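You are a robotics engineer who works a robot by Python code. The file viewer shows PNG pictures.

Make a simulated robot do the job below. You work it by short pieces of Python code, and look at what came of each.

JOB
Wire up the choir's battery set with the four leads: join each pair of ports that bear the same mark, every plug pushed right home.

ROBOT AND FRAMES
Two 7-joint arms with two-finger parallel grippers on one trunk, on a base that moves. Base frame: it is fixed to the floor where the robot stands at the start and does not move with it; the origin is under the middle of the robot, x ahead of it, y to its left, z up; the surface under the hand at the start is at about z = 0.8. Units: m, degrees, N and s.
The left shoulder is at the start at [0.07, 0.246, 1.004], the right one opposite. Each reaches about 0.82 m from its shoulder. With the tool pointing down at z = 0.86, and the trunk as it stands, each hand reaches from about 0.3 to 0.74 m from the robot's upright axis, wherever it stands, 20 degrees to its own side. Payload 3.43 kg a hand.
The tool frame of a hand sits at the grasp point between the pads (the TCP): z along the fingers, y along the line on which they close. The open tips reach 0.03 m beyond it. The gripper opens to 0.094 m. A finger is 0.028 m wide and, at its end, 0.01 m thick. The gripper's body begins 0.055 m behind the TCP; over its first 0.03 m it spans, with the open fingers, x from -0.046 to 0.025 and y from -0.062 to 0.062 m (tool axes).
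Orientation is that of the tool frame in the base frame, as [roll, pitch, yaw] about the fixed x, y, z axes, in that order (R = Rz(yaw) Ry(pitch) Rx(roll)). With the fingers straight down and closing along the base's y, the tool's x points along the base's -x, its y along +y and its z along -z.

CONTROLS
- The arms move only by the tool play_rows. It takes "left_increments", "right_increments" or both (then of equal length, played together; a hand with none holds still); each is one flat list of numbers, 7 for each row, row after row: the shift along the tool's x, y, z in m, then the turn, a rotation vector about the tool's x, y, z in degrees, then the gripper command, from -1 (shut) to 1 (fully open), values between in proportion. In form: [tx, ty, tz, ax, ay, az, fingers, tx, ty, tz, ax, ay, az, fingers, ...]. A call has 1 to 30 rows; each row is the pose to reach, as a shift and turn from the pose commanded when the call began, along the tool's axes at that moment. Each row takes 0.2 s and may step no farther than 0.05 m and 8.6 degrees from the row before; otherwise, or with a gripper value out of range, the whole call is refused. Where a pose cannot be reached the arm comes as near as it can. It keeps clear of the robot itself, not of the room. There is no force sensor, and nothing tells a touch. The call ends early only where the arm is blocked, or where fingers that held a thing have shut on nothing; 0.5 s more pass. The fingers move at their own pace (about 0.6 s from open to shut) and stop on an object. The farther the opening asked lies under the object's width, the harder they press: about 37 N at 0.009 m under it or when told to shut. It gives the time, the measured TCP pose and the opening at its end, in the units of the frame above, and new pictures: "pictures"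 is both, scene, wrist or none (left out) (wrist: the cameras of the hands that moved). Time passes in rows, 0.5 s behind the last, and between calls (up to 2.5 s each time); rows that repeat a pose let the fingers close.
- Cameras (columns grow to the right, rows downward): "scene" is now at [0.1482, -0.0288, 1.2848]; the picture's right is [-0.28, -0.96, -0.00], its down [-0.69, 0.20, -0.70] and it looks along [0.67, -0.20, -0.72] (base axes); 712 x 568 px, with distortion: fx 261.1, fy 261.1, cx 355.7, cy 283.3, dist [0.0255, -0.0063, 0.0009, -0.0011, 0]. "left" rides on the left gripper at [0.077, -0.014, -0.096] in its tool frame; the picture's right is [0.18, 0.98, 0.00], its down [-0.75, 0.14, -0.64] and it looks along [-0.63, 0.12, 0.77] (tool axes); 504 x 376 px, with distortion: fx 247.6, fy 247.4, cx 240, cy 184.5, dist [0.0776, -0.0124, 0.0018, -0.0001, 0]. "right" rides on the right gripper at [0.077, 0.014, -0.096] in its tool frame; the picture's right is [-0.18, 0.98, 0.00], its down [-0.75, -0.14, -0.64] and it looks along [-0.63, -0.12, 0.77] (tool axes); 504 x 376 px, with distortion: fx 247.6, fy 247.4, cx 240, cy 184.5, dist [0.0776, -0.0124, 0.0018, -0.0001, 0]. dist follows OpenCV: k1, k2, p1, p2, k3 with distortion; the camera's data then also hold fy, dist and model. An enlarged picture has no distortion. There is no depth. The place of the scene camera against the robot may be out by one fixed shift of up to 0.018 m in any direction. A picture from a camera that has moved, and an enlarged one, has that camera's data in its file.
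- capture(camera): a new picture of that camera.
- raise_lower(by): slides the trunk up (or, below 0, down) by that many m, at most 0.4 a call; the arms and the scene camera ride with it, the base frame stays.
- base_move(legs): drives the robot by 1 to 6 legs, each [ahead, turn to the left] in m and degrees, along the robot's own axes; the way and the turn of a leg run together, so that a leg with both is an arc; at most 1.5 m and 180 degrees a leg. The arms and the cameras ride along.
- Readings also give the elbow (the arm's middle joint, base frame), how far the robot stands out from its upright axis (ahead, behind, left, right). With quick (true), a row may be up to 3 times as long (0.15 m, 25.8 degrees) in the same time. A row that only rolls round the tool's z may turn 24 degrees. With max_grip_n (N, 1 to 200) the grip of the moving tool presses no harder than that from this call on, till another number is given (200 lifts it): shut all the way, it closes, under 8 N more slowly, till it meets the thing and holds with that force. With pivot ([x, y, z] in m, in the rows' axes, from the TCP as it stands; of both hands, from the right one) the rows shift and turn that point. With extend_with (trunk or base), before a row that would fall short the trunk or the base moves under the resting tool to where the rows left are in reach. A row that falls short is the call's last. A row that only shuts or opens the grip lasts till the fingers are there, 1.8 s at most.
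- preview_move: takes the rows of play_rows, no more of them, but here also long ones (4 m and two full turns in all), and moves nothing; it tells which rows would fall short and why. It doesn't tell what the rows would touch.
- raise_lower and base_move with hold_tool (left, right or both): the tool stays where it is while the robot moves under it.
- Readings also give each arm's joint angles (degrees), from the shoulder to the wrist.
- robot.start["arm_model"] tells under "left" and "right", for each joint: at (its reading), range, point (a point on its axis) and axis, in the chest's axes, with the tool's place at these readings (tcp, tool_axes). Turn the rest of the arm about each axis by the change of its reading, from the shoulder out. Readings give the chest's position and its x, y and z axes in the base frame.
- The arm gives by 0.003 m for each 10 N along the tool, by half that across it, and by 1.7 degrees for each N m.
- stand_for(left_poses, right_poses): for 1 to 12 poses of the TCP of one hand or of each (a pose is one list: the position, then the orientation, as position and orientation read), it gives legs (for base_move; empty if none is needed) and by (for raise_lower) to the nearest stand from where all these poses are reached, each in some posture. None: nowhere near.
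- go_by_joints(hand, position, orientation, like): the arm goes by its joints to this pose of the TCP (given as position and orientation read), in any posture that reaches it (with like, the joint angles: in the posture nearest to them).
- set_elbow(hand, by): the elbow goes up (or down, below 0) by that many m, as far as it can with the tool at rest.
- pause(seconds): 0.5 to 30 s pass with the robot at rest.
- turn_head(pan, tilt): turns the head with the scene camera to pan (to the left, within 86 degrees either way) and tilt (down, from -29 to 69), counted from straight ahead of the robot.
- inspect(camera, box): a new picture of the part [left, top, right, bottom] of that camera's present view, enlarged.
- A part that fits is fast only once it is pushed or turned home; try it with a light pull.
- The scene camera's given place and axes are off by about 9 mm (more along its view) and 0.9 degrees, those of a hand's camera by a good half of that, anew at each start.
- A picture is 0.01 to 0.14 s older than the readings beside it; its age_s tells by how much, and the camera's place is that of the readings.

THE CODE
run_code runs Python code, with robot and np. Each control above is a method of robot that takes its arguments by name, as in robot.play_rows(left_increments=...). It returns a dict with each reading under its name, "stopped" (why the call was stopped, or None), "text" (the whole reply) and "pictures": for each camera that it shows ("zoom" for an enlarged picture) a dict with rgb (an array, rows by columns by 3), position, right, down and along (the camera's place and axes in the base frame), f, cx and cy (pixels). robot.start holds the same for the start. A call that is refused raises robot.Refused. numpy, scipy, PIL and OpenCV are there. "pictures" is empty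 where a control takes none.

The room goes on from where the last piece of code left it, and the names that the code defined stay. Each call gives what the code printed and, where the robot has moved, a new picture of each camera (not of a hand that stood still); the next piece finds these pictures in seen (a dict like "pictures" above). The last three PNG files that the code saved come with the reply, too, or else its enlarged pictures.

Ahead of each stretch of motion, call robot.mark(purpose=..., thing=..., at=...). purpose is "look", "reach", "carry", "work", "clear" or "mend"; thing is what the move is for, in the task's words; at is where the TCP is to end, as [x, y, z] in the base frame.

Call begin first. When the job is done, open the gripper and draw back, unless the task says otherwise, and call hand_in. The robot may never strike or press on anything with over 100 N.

Request:
begin()

```text
The code runs in /workdir/runs/start0.
clock: 0.0
left_position: [0.4846, 0.0628, 1.1752]
left_orientation: [-179.9, 0.1, 180.0]
left_width: 0.0942
left_joint angles: [155.5, -0.9, 37.8, 55.2, 33.1, -130.9, 79.6]
left_elbow: [0.21, 0.2226, 1.2579]
right_position: [0.335, -0.259, 1.1334]
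right_orientation: [179.9, 0.2, -179.9]
right_width: 0.0939
right_joint angles: [169.6, 56.3, 55.3, 108.4, 16.6, -145.3, 106.4]
right_elbow: [0.1216, -0.4729, 1.1789]
trunk travel left (down, up): [-0.584, 0.256]
robot x, y, heading: [-0.0045, -0.0006, -0.1]
stands out: [0.537, 0.272, 0.311, 0.552]
chest position: [0.0012, 0.0004, 1.0044]
chest axes: [[1.0, 0.0, -0.0001], [0.0, 1.0, 0.0001], [0.0001, -0.0001, 1.0]]
head pan, tilt: [-16.2, 45.8]
at 0 s; pictures: scene, right, left
```

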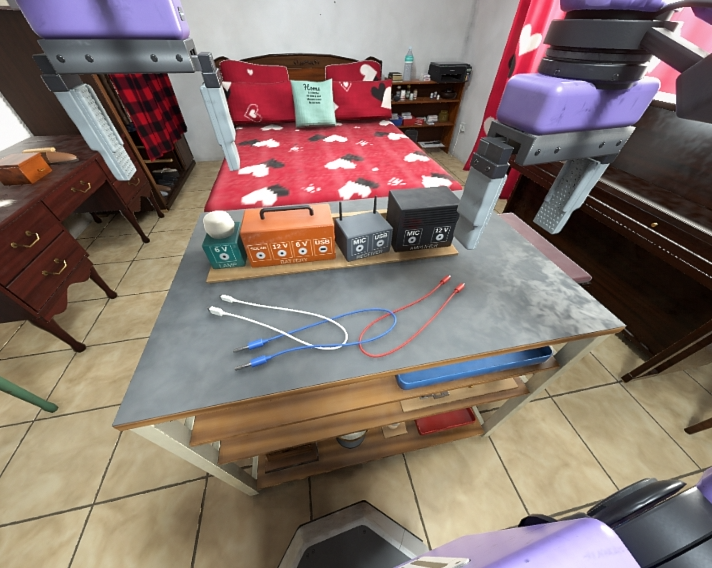

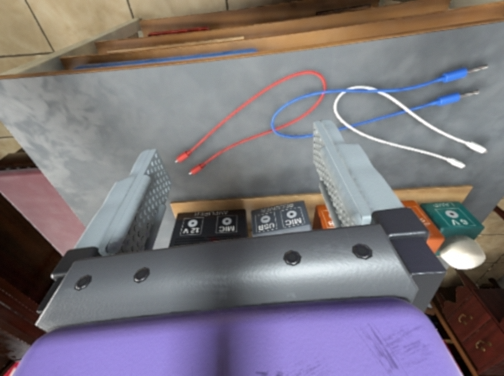

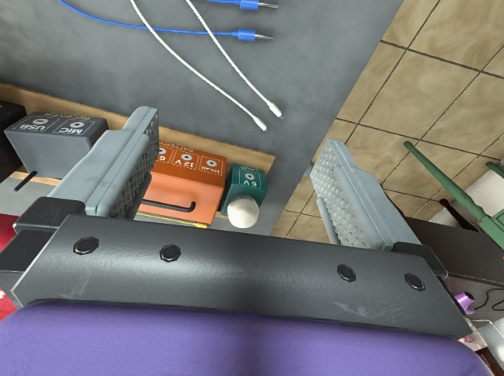

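```python
print(robot.start.keys())
print(robot.start['arm_model'])
for k,v in robot.start['pictures'].items():
    print(k,{a:b for a,b in v.items() if a!='rgb'})
a=robot.inspect(camera='scene',box=[195,180,345,290])
b=robot.inspect(camera='scene',box=[325,175,475,285])
c=robot.inspect(camera='scene',box=[190,260,480,390])
print(a['text'])
```

```text
dict_keys(['stopped', 'text', 'clock', 'left_position', 'left_orientation', 'left_width', 'left_joint angles', 'left_elbow', 'right_position', 'right_orientation', 'right_width', 'right_joint angles', 'right_elbow', 'trunk travel left (down, up)', 'robot x, y, heading', 'stands out', 'chest position', 'chest axes', 'head pan, tilt', 'pictures', 'arm_model'])
{'left': {'at': [155.48, -0.93, 37.83, 55.22, 33.08, -130.92, 79.56], 'range': [[-66.0, 170.0], [-23.0, 147.0], [-147.0, 147.0], [2.0, 144.0], [-164.0, 164.0], [-164.0, 164.0], [-172.0, 172.0]], 'point': [[0.0699, 0.1772, 0.0001], [0.0699, 0.2464, 0.0], [0.1059, 0.245, 0.0791], [0.2112, 0.2236, 0.2535], [0.2974, 0.1787, 0.3073], [0.4847, 0.062, 0.3624], [0.4847, 0.062, 0.3074]], 'axis': [[0.0, -1.0, 0.0001], [-0.9099, 0.0001, 0.4149], [-0.4149, 0.0161, -0.9097], [0.5633, 0.7897, -0.2429], [-0.8235, 0.5129, -0.2425], [-0.8523, -0.1574, 0.4989], [-0.0016, 0.0003, 1.0]], 'slides': [False, False, False, False, False, False, False], 'tcp': [0.485, 0.062, 0.1724], 'tool_axes': [[-1.0, -0.0008, -0.0016], [-0.0008, 1.0, -0.0003], [0.0016, -0.0003, -1.0]]}, 'right': {'at': [169.6, 56.32, 55.32, 108.42, 16.62, -145.35, 106.39], 'range': [[-66.0, 170.0], [-23.0, 147.0], [-147.0, 147.0], [2.0, 144.0], [-164.0, 164.0], [-164.0, 164.0], [-172.0, 172.0]], 'point': [[0.0699, -0.1769, 0.0001], [0.0699, -0.2462, 0.0001], [0.0786, -0.3184, 0.0475], [0.1191, -0.4735, 0.175], [0.1943, -0.4182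, 0.2351], [0.3346, -0.26, 0.319], [0.3347, -0.26, 0.264]], 'axis': [[0.0, -1.0, 0.0001], [0.9836, 0.0, -0.1804], [0.1, -0.8321, 0.5456], [-0.7234, 0.3156, 0.6141], [0.6166, 0.6956, 0.3688], [0.8316, 0.2459, -0.498], [0.0024, 0.0009, -1.0]], 'slides': [False, False, False, False, False, False, False], 'tcp': [0.335, -0.2599, 0.129], 'tool_axes': [[-1.0, -0.0013, -0.0024], [-0.0013, 1.0, 0.0009], [0.0024, 0.0009, -1.0]]}}
scene {'position': array([ 0.1482, -0.0288,  1.2848]), 'right': array([-2.798e-01, -9.601e-01, -1.000e-04]), 'down': array([-0.688 ,  0.2006, -0.6975]), 'along': array([ 0.6696, -0.1951, -0.7166]), 'f': 261.1, 'cx': 355.7, 'cy': 283.3, 'fy': 261.1, 'dist': array([ 0.0255, -0.0063,  0.0009, -0.0011,  0.    ]), 'model': 'radial', 'age_s': 0.118}
right {'position': array([ 0.2587, -0.2444,  1.2287]), 'right': array([1.827e-01, 9.831e-01, 9.000e-04]), 'down': array([ 0.7522, -0.1403,  0.6439]), 'along': array([ 0.6332, -0.1169, -0.7652]), 'f': 247.6, 'cx': 240.0, 'cy': 184.5, 'fy': 247.4, 'dist': array([ 0.0776, -0.0124,  0.0018, -0.0001,  0.    ]), 'model': 'radial', 'age_s': 0.094}
left {'position': array([0.4089, 0.0477, 1.2726]), 'right': array([-0.185 ,  0.9828, -0.0012]), 'down': array([0.7539, 0.1426, 0.6413]), 'along': array([ 0.6305,  0.1177, -0.7672]), 'f': 247.6, 'cx': 240.0, 'cy': 184.5, 'fy': 247.4, 'dist': array([ 0.0776, -0.0124,  0.0018, -0.0001,  0.    ]), 'model': 'radial', 'age_s': 0.091}
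4.80 times; it has an f, cx and cy of its own
at 0 s; pictures: 002_zoom.png, 003_zoom.png, 004_zoom.png
```

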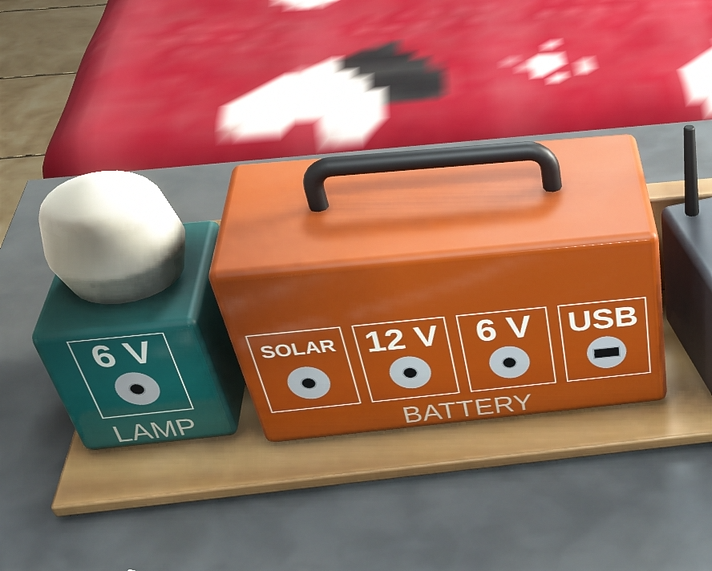

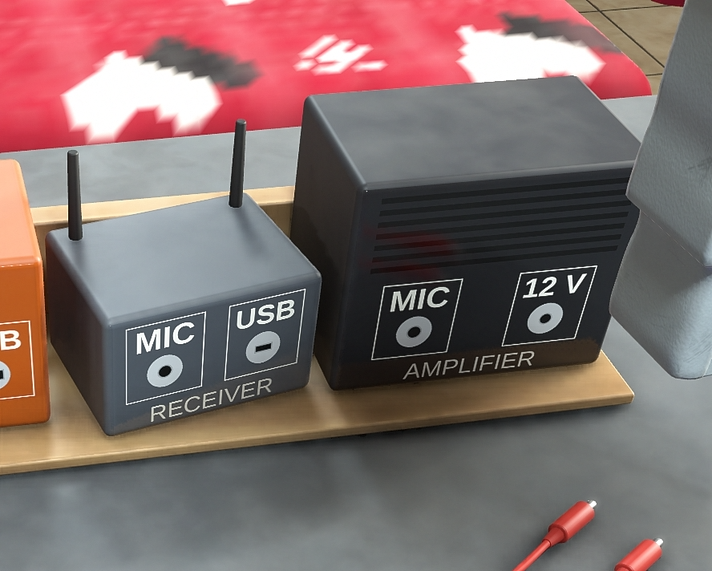

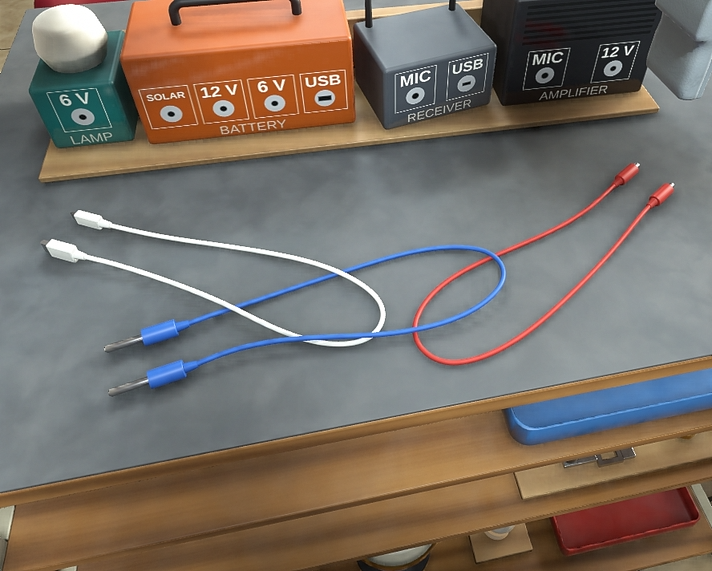

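```python
a=robot.inspect(camera='left',box=[110,140,290,275])
b=robot.inspect(camera='left',box=[0,100,180,235])
c=robot.inspect(camera='right',box=[160,160,480,300])
```

```text
at 0 s; pictures: 005_zoom.png, 006_zoom.png, 007_zoom.png
```

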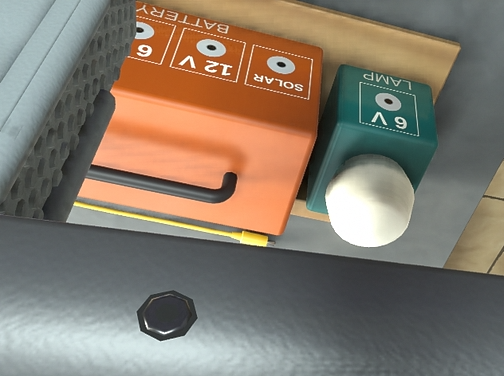

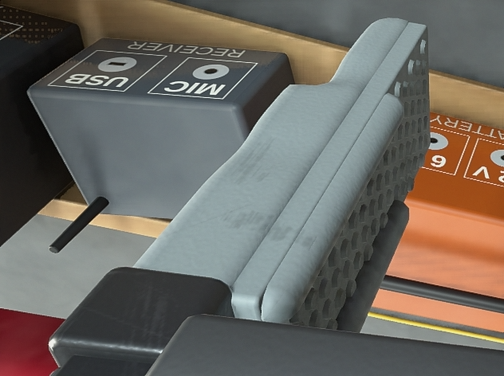

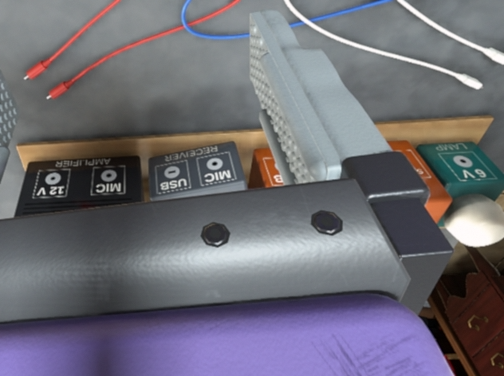

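```python
import cv2, pickle
from PIL import Image
from scipy.spatial.transform import Rotation as Rot
def zoom(cam,cx,cy,w):
    asp = 568/712 if cam=='scene' else 376/504
    h=w*asp
    r=robot.inspect(camera=cam,box=[int(round(cx-w/2)),int(round(cy-h/2)),int(round(cx+w/2)),int(round(cy+h/2))])
    return r['pictures']['zoom']
def ray(p,u,v):
    f=p['f']; fy=p.get('fy',f)
    if p.get('dist') is not None and np.any(p['dist']):
        K=np.array([[f,0,p['cx']],[0,fy,p['cy']],[0,0,1]])
        x,y=cv2.undistortPoints(np.array([[[u,v]]],float),K,np.array(p['dist'],float))[0,0]
    else:
        x=(u-p['cx'])/f; y=(v-p['cy'])/fy
    d=np.array(p['along'])+x*np.array(p['right'])+y*np.array(p['down'])
    return np.array(p['position']),d/np.linalg.norm(d)
def onz(p,u,v,z):
    o,d=ray(p,u,v); return o+d*(z-o[2])/d[2]
def proj(p,X):
    X=np.array(X,float)-p['position']
    x,y,z=X@p['right'],X@p['down'],X@p['along']
    x/=z;y/=z
    if p.get('dist') is not None:
        k1,k2,p1,p2,k3=p['dist']; r2=x*x+y*y
        s=1+k1*r2+k2*r2*r2
        x,y=x*s+2*p1*x*y+p2*(r2+2*x*x), y*s+p1*(r2+2*y*y)+2*p2*x*y
    return np.array([p['cx']+p['f']*x,p['cy']+p.get('fy',p['f'])*y])
def tri(obs):
    A=np.zeros((3,3));b=np.zeros(3);rs=[ray(*o) for o in obs]
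    for o,d in rs:
        M=np.eye(3)-np.outer(d,d);A+=M;b+=M@o
    X=np.linalg.solve(A,b)
    return X,[np.linalg.norm(np.cross(X-o,d)) for o,d in rs]
def save(p,name,s=1):
    im=p['rgb'] if isinstance(p,dict) else p
    im=np.asarray(im).astype(np.uint8)
    if s!=1: im=cv2.resize(im,None,fx=s,fy=s,interpolation=cv2.INTER_CUBIC)
    Image.fromarray(im).save(name)
np.set_printoptions(precision=4,suppress=True,linewidth=150)
S0=robot.start['pictures']
zA=zoom('scene',245,335,118)
zB=zoom('scene',430,300,118)
zC=zoom('left',255,70,160)
print({a:b for a,b in zA.items() if a!='rgb'})
```

```text
{'position': array([ 0.1482, -0.0288,  1.2848]), 'right': array([-0.2798, -0.9601, -0.0001]), 'down': array([-0.688 ,  0.2006, -0.6975]), 'along': array([ 0.6696, -0.1951, -0.7166]), 'f': 1592.8, 'cx': 1024.3, 'cy': -27.8, 'age_s': 0.118}
at 0 s; pictures: 008_zoom.png, 009_zoom.png, 010_zoom.png
```

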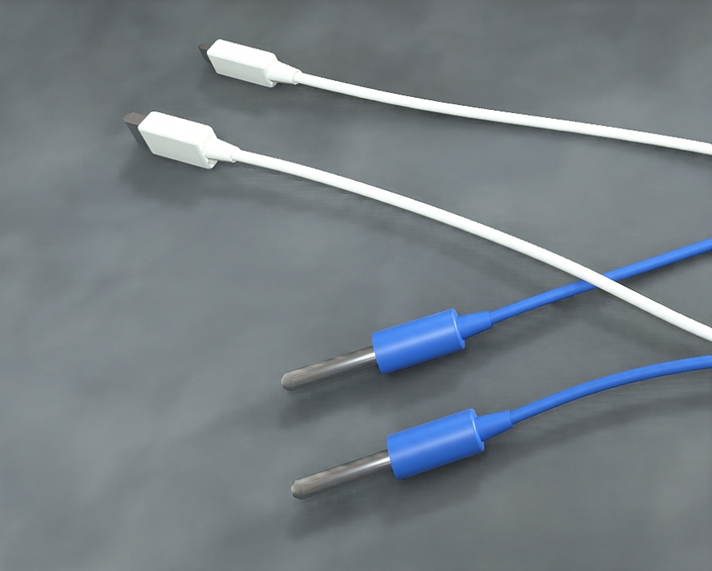

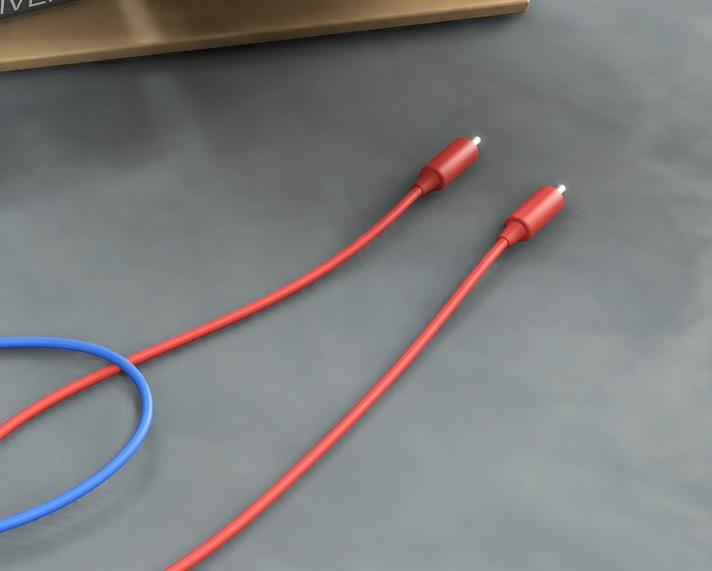

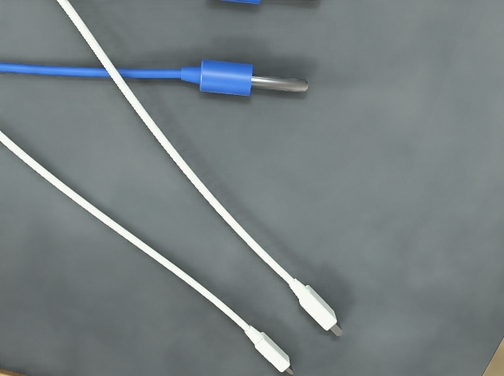

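```python
zW=zoom('left',268,115,60)
zW2=zoom('scene',224,306,50)
zX=zoom('scene',350,328,118)
```

```text
at 0 s; pictures: 011_zoom.png, 012_zoom.png, 013_zoom.png
```

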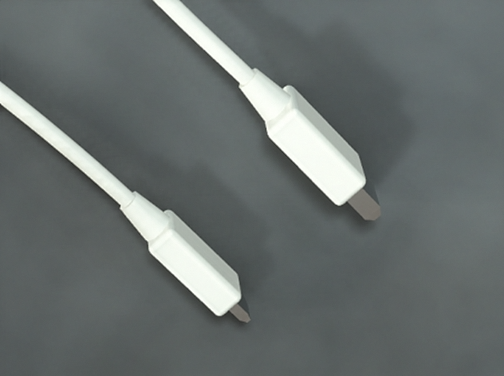

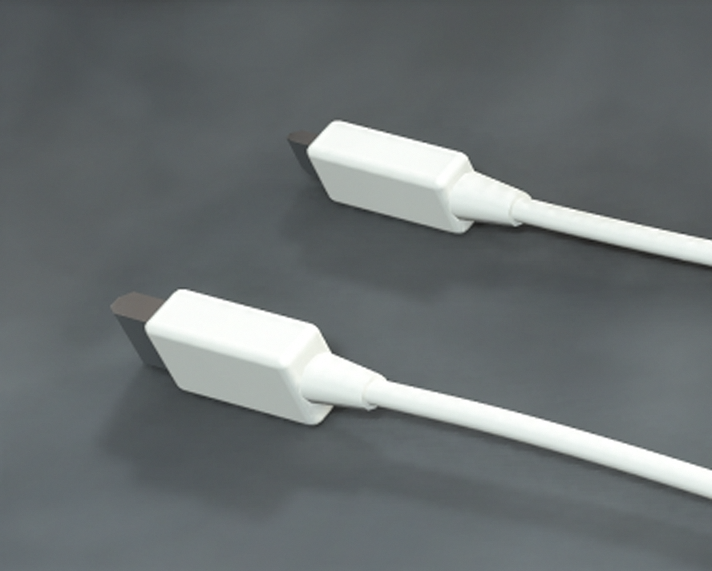

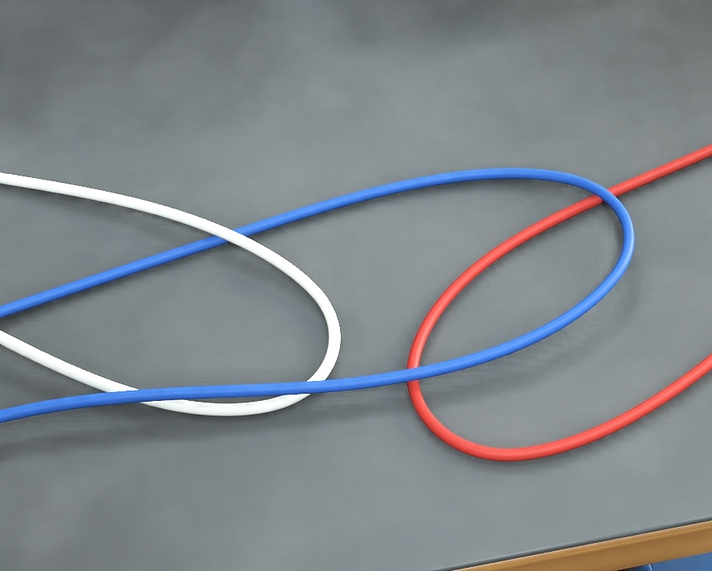

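```python
zP1=zoom('scene',245,252,70)
zP2=zoom('scene',305,248,70)
zP3=zoom('scene',398,238,110)
```

```text
at 0 s; pictures: 014_zoom.png, 015_zoom.png, 016_zoom.png
```

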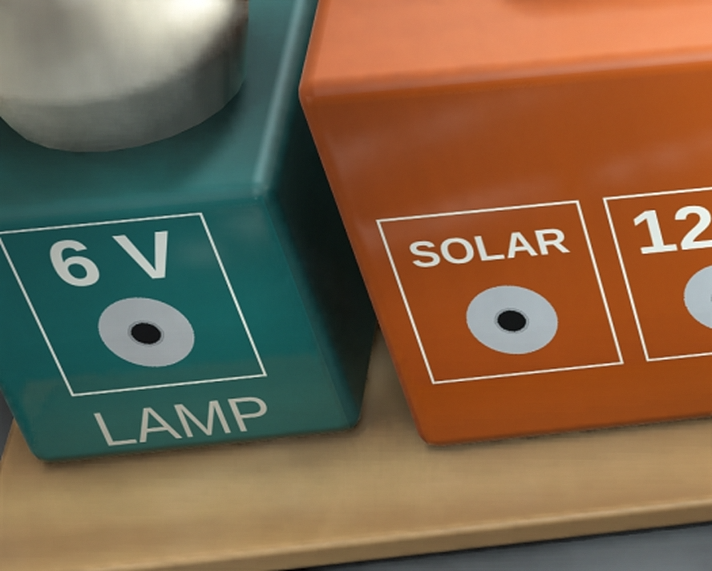

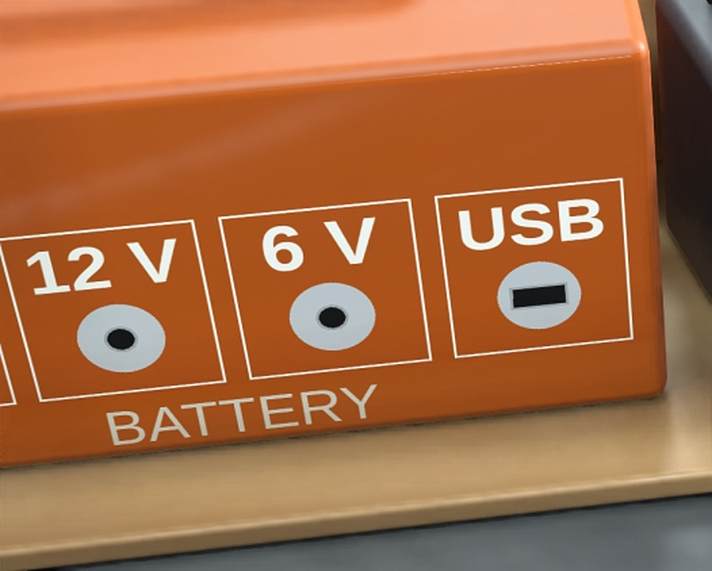

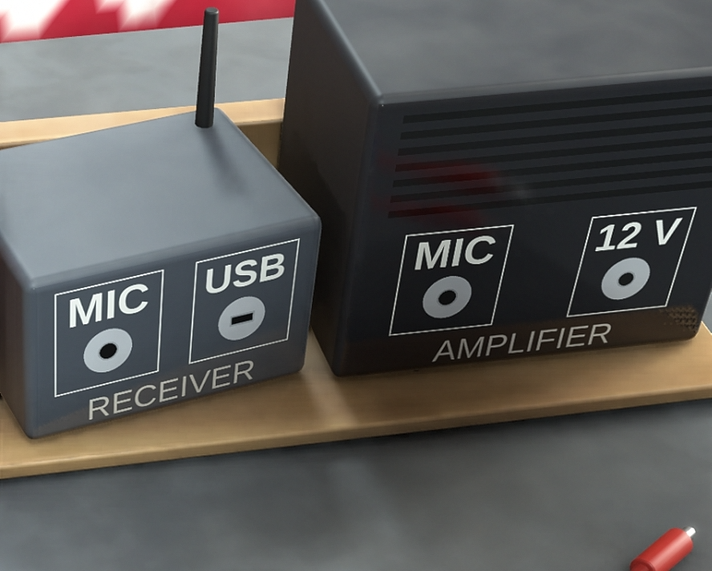

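```python
def find_disc(p,u,v,r=60,dbg=None):
    # light disc with dark hole near (u,v); returns ellipse centre of disc and centroid of the hole
    im=p['rgb'].astype(np.float32)
    x0,y0=max(0,int(u-r)),max(0,int(v-r))
    sub=im[y0:int(v+r),x0:int(u+r)]
    g=cv2.GaussianBlur(sub.min(axis=2),(0,0),0.8)
    hi=np.percentile(g,93); lo=np.percentile(g,30)
    m=(g>(hi+lo)/2).astype(np.uint8)
    cs,h=cv2.findContours(m,cv2.RETR_CCOMP,cv2.CHAIN_APPROX_NONE)
    best=None
    for i,c in enumerate(cs):
        if h[0][i][3]==-1 and len(c)>20:
            e=cv2.fitEllipse(c); A=cv2.contourArea(c); Ae=np.pi*e[1][0]*e[1][1]/4
            if Ae<=0: continue
            P=c[:,0,:]-np.array(e[0]); t=np.radians(e[2]); a=P@[np.cos(t),np.sin(t)]/(e[1][0]/2); b=P@[-np.sin(t),np.cos(t)]/(e[1][1]/2)
            err=np.std(np.hypot(a,b))
            d=np.hypot(e[0][0]+x0-u,e[0][1]+y0-v)
            if err<0.04 and (best is None or d<best[0]): best=(d,e,err)
    if best is None: return None
    e=best[1]
    return np.array([e[0][0]+x0,e[0][1]+y0]),e[1],best[2]
def port_obs(cam,u,v,w=None):
    w=w or (118 if cam=='scene' else 84)
    z=zoom(cam,u,v,w)
    return z
OBS=[]  # (cam, pic, name, u, v)
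g_scene={'L6':(224,256.5),'Bs':(260,255.5),'B12':(281.5,253.5),'B6':(302.5,251.5),'Bu':(323,249),'Rm':(360,248),'Ru':(380.5,243),'Am':(412.5,240),'A12':(440,237)}
g_left={'L6':(249,176),'Bs':(210.5,163),'B12':(185.5,157),'Rm':(73,126),'Ru':(40,123)}
g_right={'L6':(453.5,213.5),'Rm':(291,214),'Ru':(266,219),'Am':(227,221),'A12':(192,222)}
def uv_in_zoom(full,z,u,v):
    o,d=ray(full,u,v); return proj(z,o+d)
tmp={}
for cam,g in (('scene',g_scene),('left',g_left),('right',g_right)):
    for n,(u,v) in g.items():
        W=712 if cam=='scene' else 504
        w=118 if cam=='scene' else 84
        z=zoom(cam,min(max(u,w/2),W-w/2),v,w)
        q=uv_in_zoom(S0[cam],z,u,v)
        r=find_disc(z,*q,r=50)
        print(cam,n,q,r)
        if r is not None:
            OBS.append((cam,z,n,*r[0])); tmp.setdefault(n,[]).append((z,*r[0]))
for n,o in tmp.items():
    if len(o)>1: print(n,tri(o))
save(zW,'a.png')
```

```text
scene L6 [353.0811 285.5791] (array([354.6639, 285.1101]), (38.72979736328125, 56.577144622802734), np.float64(0.011899925415660357))
scene Bs [353.4726 285.5385] (array([356.7046, 284.039 ]), (39.312644958496094, 53.49510955810547), np.float64(0.012110637151334805))
scene B12 [356.8801 285.4925] (array([359.2916, 283.2028]), (39.13966751098633, 51.550106048583984), np.float64(0.013029129344787222))
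scene B6 [351.6335 285.3259] (array([352.8108, 282.334 ]), (39.239501953125, 50.131507873535156), np.float64(0.011684828997264255))
scene Bu [354.8803 285.0522] (array([354.8535, 284.4243]), (39.224609375, 49.02789306640625), np.float64(0.011866932453709338))
scene Rm [355.8527 284.9409] (array([353.0288, 284.9999]), (35.114994049072266, 48.13775634765625), np.float64(0.011867486379319642))
scene Ru [353.1379 284.8955] (array([351.0046, 285.3062]), (33.016502380371094, 47.4788818359375), np.float64(0.013356353176215063))
scene Am [353.7465 284.6907] (array([350.4303, 283.0985]), (34.06601333618164, 47.86969757080078), np.float64(0.012999609370515546))
scene A12 [357.3876 285.1154] (array([354.9726, 284.2429]), (32.57479476928711, 48.611942291259766), np.float64(0.013390236611125577))
left L6 [252.1535 188.2118] (array([255.4527, 189.67  ]), (33.198177337646484, 57.69706344604492), np.float64(0.014072852459586116))
left Bs [253.4304 188.1477] (array([259.0802, 188.8596]), (34.886192321777344, 61.01787567138672), np.float64(0.013956181769564358))
left B12 [246.7021 188.4402] (array([252.4066, 188.594 ]), (35.69053649902344, 63.69379806518555), np.float64(0.011992839202648235))
left Rm [247.3633 189.4593] None
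left Ru [235.9513 190.1486] (array([237.9475, 179.9373]), (29.5224609375, 84.35691833496094), np.float64(0.016428316357047917))
right L6 [253.3189 186.2305] (array([243.7455, 189.1062]), (35.868125915527344, 73.7474594116211), np.float64(0.011802290524213095))
right Rm [253.5509 188.4254] (array([256.1241, 189.08  ]), (41.732566833496094, 56.89628982543945), np.float64(0.010527799095883273))
right Ru [252.6114 188.8941] (array([248.6391, 189.5112]), (40.218746185302734, 54.83469772338867), np.float64(0.011379166686415733))
right Am [251.8026 189.1027] (array([250.6196, 190.0908]), (40.071746826171875, 54.39181900024414), np.float64(0.011678389379698348))
right A12 [250.8178 188.3754] (array([254.3721, 195.4927]), (39.215576171875, 56.014461517333984), np.float64(0.011422865842113982))
L6 (array([0.7417, 0.1371, 0.843 ]), [np.float64(0.013871858546899886), np.float64(0.00848793271687128), np.float64(0.006981572061394279)])
Bs (array([0.6874, 0.0495, 0.8781]), [np.float64(0.0060401158591125645), np.float64(0.006040115859112541)])
B12 (array([0.6839, 0.0004, 0.8761]), [np.float64(0.005062491854698735), np.float64(0.005062491854698692)])
Rm (array([ 0.7065, -0.2033,  0.825 ]), [np.float64(0.0012870688292483429), np.float64(0.001287068829248438)])
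Ru (array([ 0.6812, -0.2603,  0.8501]), [np.float64(0.00627680650014707), np.float64(0.0033497849701158663), np.float64(0.004393542419907147)])
Am (array([ 0.6932, -0.3566,  0.8327]), [np.float64(0.00021845700963181588), np.float64(0.0002184570096317733)])
A12 (array([ 0.6797, -0.4364,  0.8366]), [np.float64(0.00041455931913721844), np.float64(0.00041455931913731277)])
at 0 s; pictures: a.png
```

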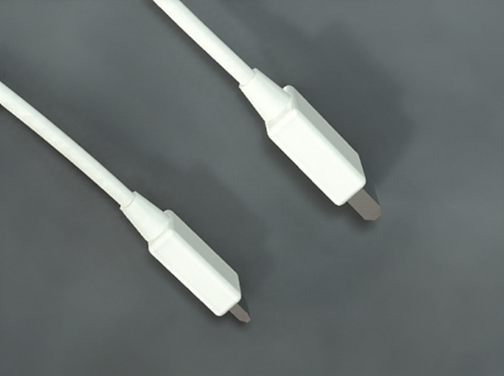

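```python
zR1=zoom('right',461,87,84)
zR2=zoom('right',461,153,84)
zR3=zoom('right',195,180,84)
```

```text
at 0 s; pictures: 036_zoom.png, 037_zoom.png, 038_zoom.png
```

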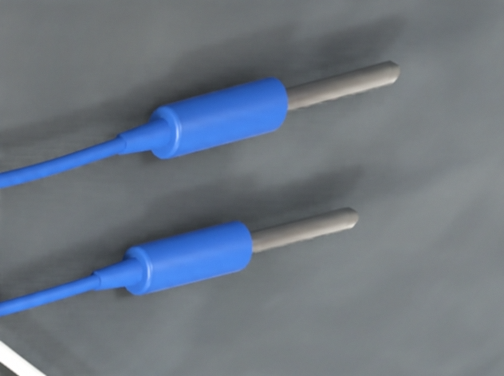

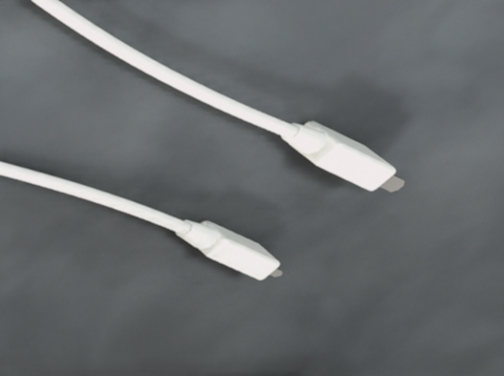

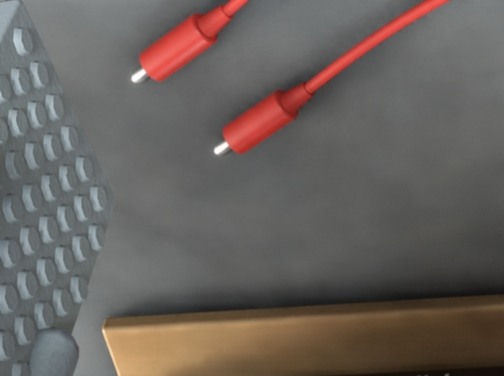

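```python
zG1=zoom('scene',140,100,260)
zG2=zoom('scene',560,150,260)
zG3=zoom('scene',510,210,130)
```

```text
Traceback (most recent call last):
  File "code8", line 1, in <module>
    zG1=zoom('scene',140,100,260)
  File "code3", line 8, in zoom
    r=robot.inspect(camera=cam,box=[int(round(cx-w/2)),int(round(cy-h/2)),int(round(cx+w/2)),int(round(cy+h/2))])
Refused: -4 is not a number from 0 to 568
at 0 s; pictures: none, as the robot has not moved
```

```python
def zoom(cam,cx,cy,w):
    W,H=(712,568) if cam=='scene' else (504,376)
    h=w*H/W
    cx=min(max(cx,w/2),W-w/2); cy=min(max(cy,h/2),H-h/2)
    r=robot.inspect(camera=cam,box=[max(0,int(round(cx-w/2))),max(0,int(round(cy-h/2))),min(W,int(round(cx+w/2))),min(H,int(round(cy+h/2)))])
    return r['pictures']['zoom']
zG1=zoom('scene',140,100,260)
zG2=zoom('scene',580,120,300)
zG3=zoom('scene',520,210,140)
```

```text
at 0 s; pictures: 039_zoom.png, 040_zoom.png, 041_zoom.png
```

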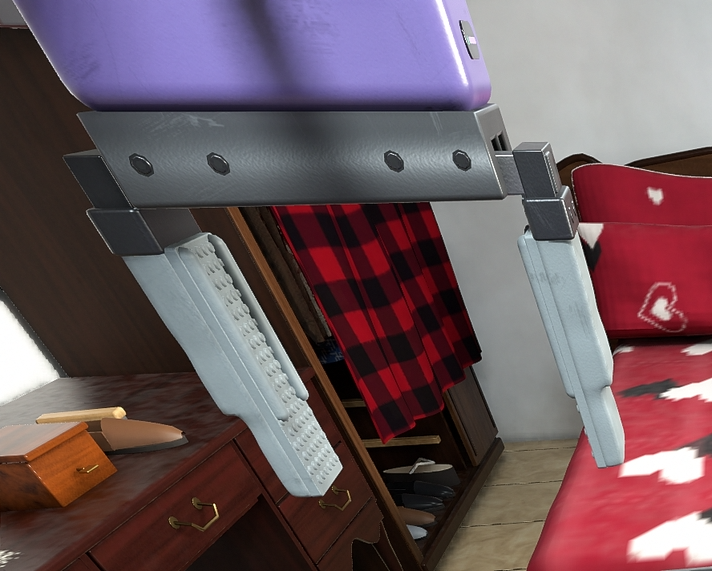

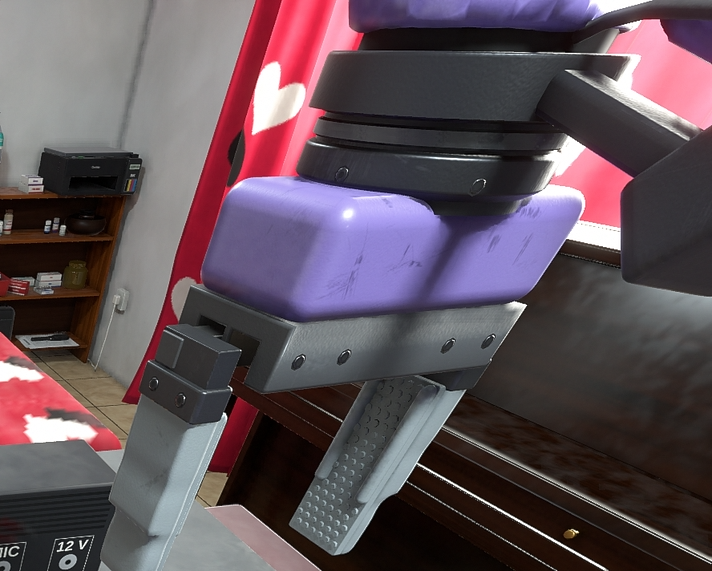

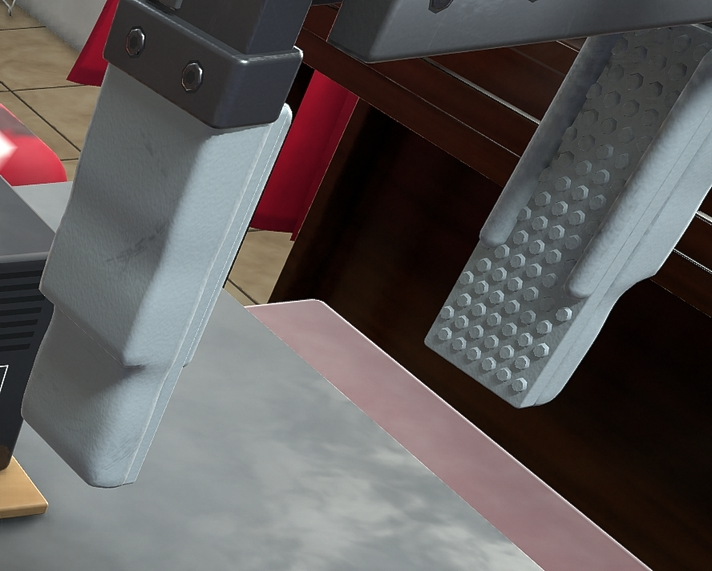

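```python
def mosaic(pics,name,cols=2,grid=0):
    ims=[]
    for p in pics:
        im=(p['rgb'] if isinstance(p,dict) else p).astype(np.uint8).copy()
        ims.append(im)
    H=max(i.shape[0] for i in ims);W=max(i.shape[1] for i in ims)
    rows=(len(ims)+cols-1)//cols
    M=np.zeros((rows*H,cols*W,3),np.uint8)
    for k,im in enumerate(ims):
        r,c=divmod(k,cols); M[r*H:r*H+im.shape[0],c*W:c*W+im.shape[1]]=im
    Image.fromarray(M).save(name); print(name,'cell',W,H)
zLs=[zoom('left',u,v,84) for u,v in ((86,245),(170,253),(346,272),(415,283))]
zRs=[zoom('right',u,v,84) for u,v in ((83,283),(141,274),(292,258),(363,251))]
zF=[zoom('left',143,120,84),zoom('left',325,160,84),zoom('right',152,165,84),zoom('right',322,135,84)]
mosaic(zLs,'a.png');mosaic(zRs,'b.png');mosaic(zF,'c.png')
```

```text
a.png cell 504 376
b.png cell 504 376
c.png cell 504 376
at 0 s; pictures: a.png, b.png, c.png
```

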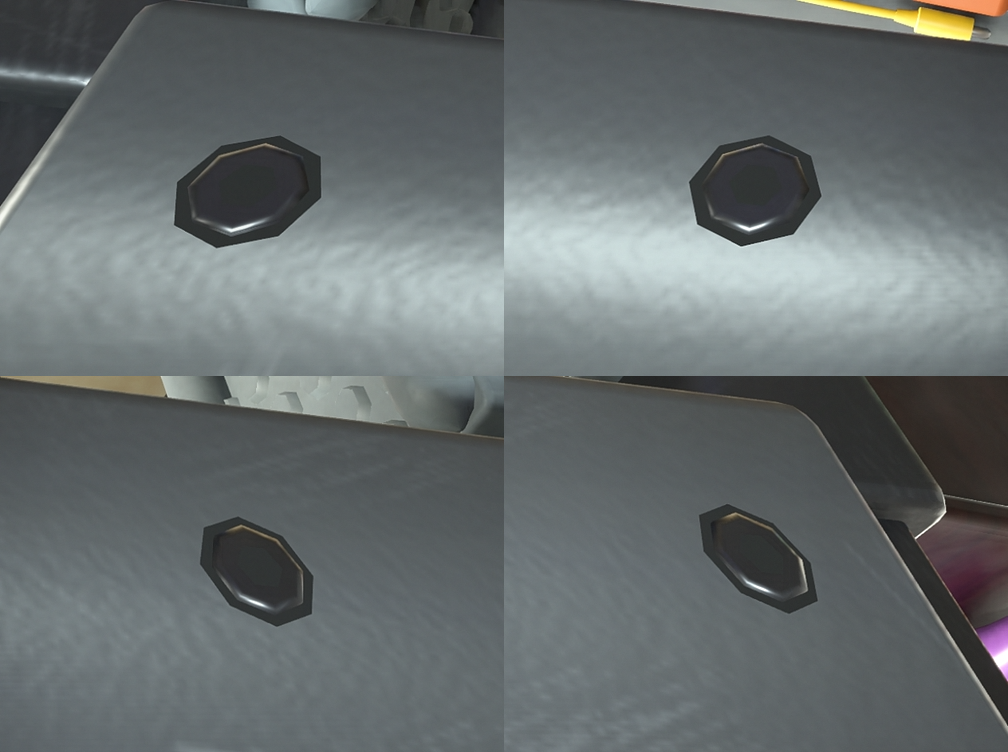

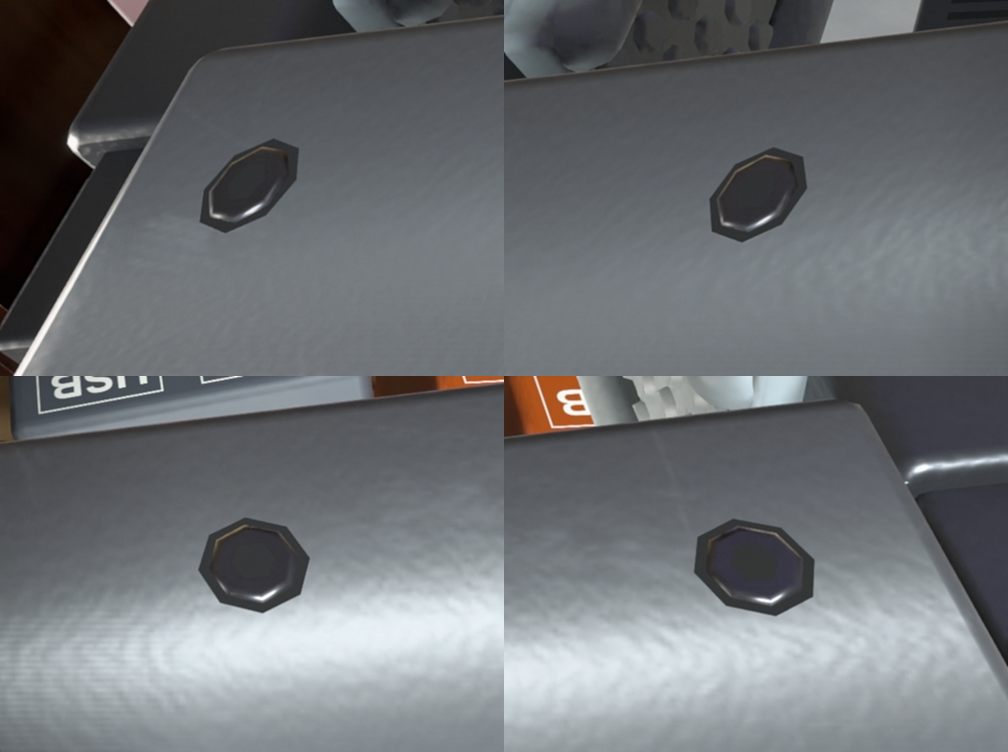

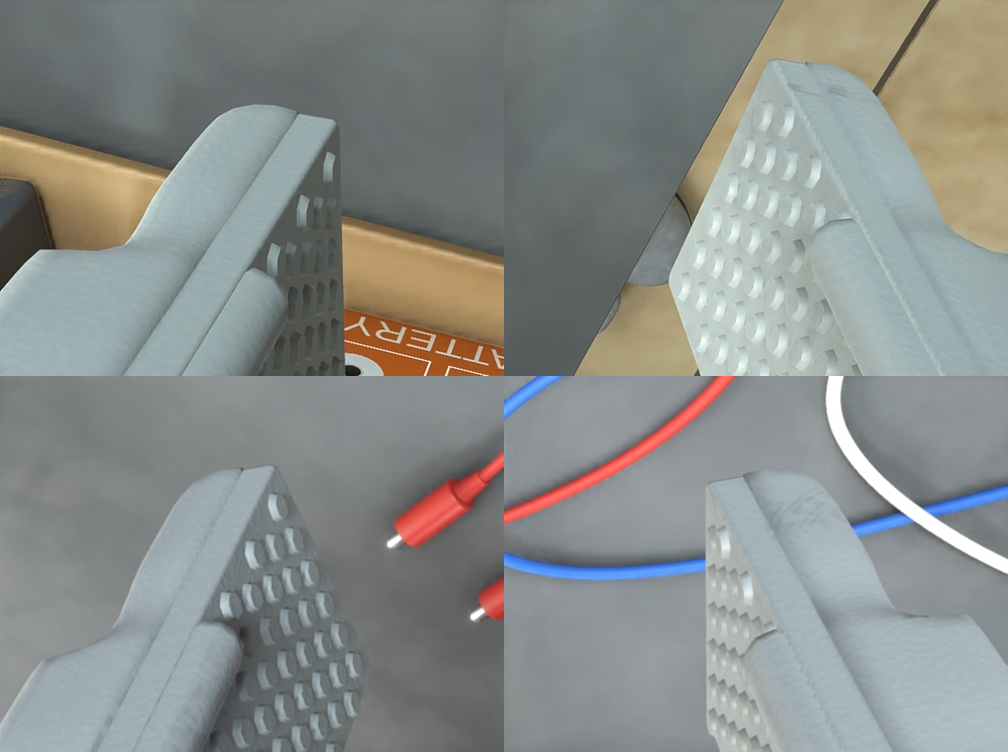

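```python
from scipy.optimize import least_squares
def Rof(o): return Rot.from_euler('xyz',o,degrees=True).as_matrix()
def hstate(r,h): return (np.array(r[h+'_position']),Rof(r[h+'_orientation']),r[h+'_width'])
st0={h:hstate(robot.start,h) for h in('left','right')}
TOBS=[] # (cam,pic,state,kind,sx,sy,u,v)
for z,(k,s),uv in zip(zLs,(('b',-1),('a',-1),('a',1),('b',1)),((248,191.5),(251,191),(256.5,195),(254.5,182.5))): TOBS.append(('left',z,st0['left'],k,1,s,*uv))
for z,(k,s),uv in zip(zRs,(('b',-1),('a',-1),('a',1),('b',1)),((249,185.5),(254,194.5),(254,189),(250.5,191))): TOBS.append(('right',z,st0['right'],k,1,s,*uv))
TOBS+=[('left',zF[0],st0['left'],'f',1,-1,337,121),('left',zF[1],st0['left'],'f',1,1,269,59),('left',zF[1],st0['left'],'f',-1,1,164,280),
('right',zF[2],st0['right'],'f',1,-1,276,89),('right',zF[2],st0['right'],'f',-1,-1,368,284),('right',zF[3],st0['right'],'f',1,1,203,106),('right',zF[3],st0['right'],'f',-1,1,203,359)]
for (k,s),uv in zip((('b',1),('a',1),('a',-1),('b',-1)),((141,164),(218,163),(394,160),(462,159))): TOBS.append(('scene',zG1,st0['left'],k,1,s,*uv))
for (k,s),uv in zip((('b',1),('a',1),('a',-1),('b',-1)),((299,361),(345,356),(449,345),(488,341))): TOBS.append(('scene',zG2,st0['right'],k,1,s,*uv))
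TOBS+=[('scene',zG1,st0['left'],'f',1,1,322,496),('scene',zG1,st0['left'],'f',-1,1,342,467),('scene',zG1,st0['left'],'f',1,-1,598,467),
('scene',zG3,st0['right'],'f',1,-1,521,408),('scene',zG3,st0['right'],'f',-1,-1,424,342),('scene',zG3,st0['right'],'f',1,1,135,483)]
OBS+=[('scene',zA,'b1t',281,383),('scene',zA,'b2t',291,491),('left',zC,'b1t',309,86),('right',zR1,'b2t',400,70),('right',zR1,'b1t',359,216),
('scene',zA,'b1r',491,318),('scene',zA,'b2r',511,417),('left',zC,'b1r',182,74),('right',zR1,'b2r',119,145),('right',zR1,'b1r',95,281),
('scene',zW2,'wAt',114,305),('left',zW,'wAt',376,217),('right',zR2,'wAt',404,185),('scene',zW2,'wCt',289,136),('left',zW,'wCt',248,320),('right',zR2,'wCt',283,274),
('scene',zW2,'wAr',378,392),('left',zW,'wAr',248,78),('right',zR2,'wAr',286,131),('scene',zW2,'wCr',523,210),('left',zW,'wCr',128,200),('right',zR2,'wCr',180,228),
('scene',zB,'r1t',480,138),('scene',zB,'r2t',565,186),('right',zR3,'r2t',131,80),('right',zR3,'r1t',214,152),
('scene',zB,'r1r',420,189),('scene',zB,'r2r',503,241),('right',zR3,'r2r',226,12),('right',zR3,'r1r',307,91)]
CAL={c:np.zeros(6) for c in('scene','left','right')}
def corr(cam,p,c=None):
    c=CAL[cam] if c is None else c
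    M=np.array([p['right'],p['down'],p['along']]).T
    q=dict(p); q['position']=p['position']+M@c[:3]
    M2=M@Rot.from_rotvec(c[3:]).as_matrix()
    q['right'],q['down'],q['along']=M2.T
    return q
TP=np.array([0.013,-0.063,0.024,0.046,0.0125,0.03,0.0,0.0])
def toolpt(tp,k,sx,sy,w):
    if k=='f': return np.array([sx*tp[4]+tp[7],sy*(w/2+tp[6]),tp[5]])
    return np.array([tp[0],sy*(tp[2] if k=='a' else tp[3]),tp[1]])
PTS={}
def BA(verbose=True,extra=None):
    global TP
    names=sorted({o[2] for o in OBS if sum(1 for q in OBS if q[2]==o[2])>1})
    X0=[PTS[n] if n in PTS else tri([(o[1],o[3],o[4]) for o in OBS if o[2]==n])[0] for n in names]
    cams=['scene','left','right']
    x0=np.concatenate([CAL[c] for c in cams]+[TP]+X0)
    def res(x):
        C={c:x[6*i:6*i+6] for i,c in enumerate(cams)}; tp=x[18:26]; P={n:x[26+3*i:29+3*i] for i,n in enumerate(names)}
        r=[]
        for cam,p,n,u,v in OBS:
            if n in P:
                d=np.linalg.norm(P[n]-p['position'])
                s=np.hypot(1.5,p['f']*np.hypot(0.0012,0.0004/d))
                r+=list((proj(corr(cam,p,C[cam]),P[n])-[u,v])/s)
        for cam,p,st,k,sx,sy,u,v in TOBS:
            X=st[0]+st[1]@toolpt(tp,k,sx,sy,st[2])
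            s=(4 if k=='f' else 3)
            r+=list((proj(corr(cam,p,C[cam]),X)-[u,v])/s)
        for c in cams:
            k=1 if c=='scene' else 0.55
            r+=list(C[c][:3]/(0.008*k))+list(C[c][3:]/np.radians(0.7*k))
        r+=[(tp[5]-0.03)/0.001,tp[6]/0.001,tp[7]/0.0005]
        if extra: r+=extra(P)
        return np.array(r)
    s=least_squares(res,x0,x_scale=0.01)
    x=s.x
    cov=np.linalg.inv(s.jac.T@s.jac); sd=np.sqrt(np.diag(cov))
    for i,c in enumerate(cams):
        CAL[c]=x[6*i:6*i+6]
        if verbose: print(c,CAL[c][:3]*1000,np.degrees(CAL[c][3:]),'sd',sd[6*i:6*i+3]*1000,np.degrees(sd[6*i+3:6*i+6]))
    TP=x[18:26]
    for i,n in enumerate(names):
        PTS[n]=x[26+3*i:29+3*i]
        if verbose: print(n,PTS[n],sd[26+3*i:29+3*i]*1000)
    if verbose: print('TP',TP,'rms',np.sqrt(np.mean(s.fun**2)),'max',np.abs(s.fun).max())
    return s
s=BA()
print(np.round(s.fun,1))
for h in('left','right'):
    p=S0[h]; P,R,w=st0[h]
    print(h,R.T@(p['position']-P),R.T@p['right'],R.T@p['down'],R.T@p['along'])
```

```text
scene [ 1.6884 10.0118 18.4435] [ 0.6994  0.8081 -0.3089] sd [0.9587 1.2084 0.9635] [0.1904 0.118  0.0792]
left [0.1302 1.4648 0.2288] [ 0.3807  0.0052 -0.0088] sd [0.2703 0.8387 1.0318] [0.1863 0.1306 0.0954]
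right [  2.5832  -0.8276 -11.0875] [ 0.5982 -0.2798 -0.    ] sd [0.2461 0.8453 1.0594] [0.1713 0.0993 0.0785]
A12 [ 0.6614 -0.4314  0.8468] [5.4046 3.382  5.0744]
Am [ 0.6694 -0.3516  0.847 ] [4.8741 2.2835 4.5679]
B12 [ 0.7041 -0.0078  0.8478] [3.7582 1.0158 4.0812]
Bs [0.7094 0.0437 0.8479] [3.9038 1.1299 4.1687]
L6 [0.7289 0.1288 0.8473] [3.1626 1.5971 3.2008]
Rm [ 0.6731 -0.2035  0.8466] [4.0557 1.0923 3.8869]
Ru [ 0.6776 -0.2628  0.8477] [2.6151 1.3381 2.8444]
b1r [0.4831 0.0487 0.8051] [1.5933 0.9121 2.5378]
b1t [0.4759 0.1143 0.8068] [1.598  1.1338 2.5829]
b2r [0.4437 0.0445 0.8054] [1.695  1.2284 2.8649]
b2t [0.436  0.11   0.8071] [1.6766 1.4728 2.8619]
r1r [ 0.5311 -0.3711  0.8053] [3.2117 2.2397 4.4906]
r1t [ 0.5511 -0.4114  0.8051] [3.6829 2.809  4.8757]
r2r [ 0.4963 -0.3894  0.8039] [2.8735 2.3556 4.4288]
r2t [ 0.5157 -0.4298  0.8054] [3.3048 2.9453 4.8042]
wAr [0.5789 0.1326 0.8047] [2.0367 1.2863 2.8581]
wAt [0.602  0.1698 0.8121] [2.2088 1.522  2.959 ]
wCr [0.6134 0.1125 0.8032] [2.2458 1.2648 2.972 ]
wCt [0.6354 0.1476 0.8086] [2.4316 1.4851 3.0765]
TP [ 0.0233 -0.0637  0.0216  0.0394  0.0138  0.0301  0.0007 -0.0001] rms 0.5123499804595626 max 3.256821726576618
[ 0.2 -0.   0.1 -0.1  0.1 -0.1  0.   0.1  0.3 -0.   0.   0.1  0.   0.   0.1  0.1  0.1 -0.   0.1 -0.   0.   0.1  0.1 -0.   0.   0.   0.2 -0.2  0.
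  0.1  0.   0.  -0.4 -0.  -0.  -0.1 -0.3 -0.1 -0.  -0.  -0.1 -0.  -0.3  0.1  0.1  0.1 -0.3  0.   0.   0.1 -0.  -0.  -0.2 -0.5  0.7 -0.7 -0.5  0.4
 -0.2 -0.2  0.2 -0.3 -0.2  0.1 -0.1  0.3 -0.4  0.2  0.1 -0.  -0.   0.1 -0.3  0.2  0.1 -0.2 -0.  -0.  -0.  -0.  -0.  -0.  -0.  -0.  -0.2 -0.3  0.1
  0.1  0.   0.1 -0.2 -0.3 -0.1 -0.2  0.2 -0.2  0.2  0.2 -0.2  0.2 -0.  -0.5 -0.2 -0.2 -0.1  0.4  0.1  0.6 -0.1 -0.3 -0.4 -0.1  0.   0.8  0.  -0.4
  0.9  2.3 -0.1  0.5  0.2 -3.3 -0.   0.4  0.   0.3 -0.   0.4 -0.   0.4  0.   0.1 -0.   0.1  0.   0.1  0.4 -0.  -0.  -0.2  0.  -0.3 -0.   0.2 -0.2
 -0.1  0.2 -0.5  0.2 -0.4  0.2  1.3  2.3  1.   1.2 -0.4  0.   0.3  0.1  1.   0.  -0.   0.6 -0.2 -2.5  1.6 -0.7 -0.   0.1  0.7 -0.1]
left [ 0.0755 -0.0153 -0.0975] [ 0.185   0.9828 -0.0008] [-0.755   0.1415 -0.6402] [-0.6292  0.119   0.7681]
right [ 0.0759  0.0149 -0.0955] [-0.1844  0.9828  0.0015] [-0.7542 -0.1405 -0.6415] [-0.6303 -0.1193  0.7672]
at 0 s; pictures: none, as the robot has not moved
```

```python
am=robot.start['arm_model']; cp=np.array(robot.start['chest position']); CA=np.array(robot.start['chest axes']).T
MNT={}
for h in('left','right'):
    P=cp+CA@np.array(am[h]['tcp']); R=CA@np.array(am[h]['tool_axes']).T
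    U,_,Vt=np.linalg.svd(R);R=U@Vt
    p=S0[h]; M=np.array([p['right'],p['down'],p['along']]).T
    MNT[h]=(R.T@(p['position']-P),R.T@M)
    print(h,P,Rot.from_matrix(R).as_euler('xyz',degrees=True),MNT[h])
    old=st0[h]; new=(P,R,0.094)
    TOBS=[(c,pp,(new if st is old else st),*rest) for c,pp,st,*rest in TOBS]; st0[h]=new
s=BA()
sc=corr('scene',S0['scene'])
zt=0.797
for n,uv in dict(tblNL=(113,426),tblNR=(626,326),tblFL=(202,213),tblFR=(511,213)).items(): print(n,onz(sc,*uv,zt))
def topdown(p,z,x=(0.3,1.05),y=(-0.65,0.35),res=0.001):
    xs=np.arange(x[1],x[0],-res); ys=np.arange(y[1],y[0],-res)
    Y,X=np.meshgrid(ys,xs); P=np.stack([X,Y,np.full_like(X,z)],-1)-p['position']
    a,b,c=P@p['right'],P@p['down'],P@p['along']; c=np.where(c>1e-3,c,np.nan); a/=c;b/=c
    if p.get('dist') is not None:
        k1,k2,p1,p2,k3=p['dist']; r2=a*a+b*b; s=1+k1*r2+k2*r2*r2; s=np.where(r2<4,s,np.nan)
        a,b=a*s+2*p1*a*b+p2*(r2+2*a*a), b*s+p1*(r2+2*b*b)+2*p2*a*b
    im=cv2.remap(p['rgb'].astype(np.uint8),np.nan_to_num(p['cx']+p['f']*a,nan=-9).astype(np.float32),np.nan_to_num(p['cy']+p.get('fy',p['f'])*b,nan=-9).astype(np.float32),cv2.INTER_LINEAR)
    for gx in np.arange(np.ceil(x[0]*10),x[1]*10)/10:
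        v=int((x[1]-gx)/res); cv2.line(im,(0,v),(im.shape[1],v),(0,255,0),1); cv2.putText(im,'%.1f'%gx,(2,v-3),0,0.45,(255,255,0))
    for gy in np.arange(np.ceil(y[0]*10),y[1]*10)/10:
        u=int((y[1]-gy)/res); cv2.line(im,(u,0),(u,im.shape[0]),(0,255,0),1); cv2.putText(im,'%.1f'%gy,(u+2,12),0,0.45,(255,255,0))
    return im
zAll=zoom('scene',340,285,320)
save(topdown(corr('scene',zAll),0.803),'a.png'); save(topdown(corr('left',S0['left']),0.803),'b.png'); save(zAll,'c.png',1.5)
```

```text
left [0.4862 0.0624 1.1768] [-179.9885    0.0859 -179.9542] (array([ 0.0772, -0.0146, -0.096 ]), array([[ 0.1842, -0.755 , -0.6294],
       [ 0.9829,  0.1419,  0.1173],
       [ 0.0007, -0.6402,  0.7681]]))
right [ 0.3362 -0.2595  1.1333] [ 179.9428    0.1318 -179.9256] (array([ 0.0773,  0.0153, -0.0955]), array([[-0.184 , -0.7535, -0.6313],
       [ 0.9829, -0.1406, -0.1185],
       [ 0.0005, -0.6423,  0.7665]]))
scene [ 2.2376  9.9451 18.9681] [ 0.9488  0.6854 -0.1768] sd [0.9587 1.2073 0.9641] [0.19   0.1178 0.0793]
left [-0.6146  2.7069 -0.2726] [ 0.0473  0.0546 -0.0094] sd [0.2697 0.8382 1.0321] [0.186  0.1303 0.0955]
right [  2.1907  -0.7794 -10.4951] [ 0.2776 -0.2353  0.0799] sd [0.2455 0.8453 1.0592] [0.1711 0.0991 0.0786]
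A12 [ 0.6657 -0.4328  0.8468] [5.4802 3.4101 5.0956]
Am [ 0.6734 -0.3526  0.8475] [4.9341 2.2973 4.5795]
B12 [ 0.7084 -0.0077  0.8489] [3.7962 1.0201 4.0837]
Bs [0.7137 0.044  0.8491] [3.9426 1.1379 4.1696]
L6 [0.7334 0.1294 0.8486] [3.1936 1.6093 3.2017]
Rm [ 0.677  -0.2039  0.8475] [4.0982 1.095  3.8902]
Ru [ 0.6817 -0.2635  0.8484] [2.6387 1.3423 2.8478]
b1r [0.4867 0.0491 0.8051] [1.606  0.9179 2.5426]
b1t [0.4795 0.1148 0.8067] [1.6111 1.1416 2.5879]
b2r [0.4473 0.0449 0.8051] [1.7112 1.2368 2.8726]
b2t [0.4396 0.1106 0.8067] [1.6928 1.4838 2.8698]
r1r [ 0.5349 -0.372   0.8048] [3.256  2.2527 4.5112]
r1t [ 0.5551 -0.4126  0.8046] [3.7368 2.8289 4.9014]
r2r [ 0.4999 -0.3903  0.8033] [2.9141 2.3698 4.4513]
r2t [ 0.5194 -0.431   0.8047] [3.3545 2.9669 4.8321]
wAr [0.583  0.1333 0.8052] [2.0558 1.2957 2.862 ]
wAt [0.6061 0.1706 0.8127] [2.2304 1.5334 2.9625]
wCr [0.6176 0.1131 0.8038] [2.2674 1.2741 2.9756]
wCt [0.6397 0.1483 0.8093] [2.4556 1.4964 3.0798]
TP [ 0.024  -0.0637  0.0216  0.0394  0.0138  0.0302  0.0008 -0.    ] rms 0.49575013312169386 max 3.416199256682944
tblNL [0.3996 0.2936 0.797 ]
tblNR [ 0.3145 -0.7008  0.797 ]
tblFL [1.0712 0.2327 0.797 ]
tblFR [ 0.787  -0.7928  0.797 ]
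at 0 s; pictures: a.png, b.png, c.png
```

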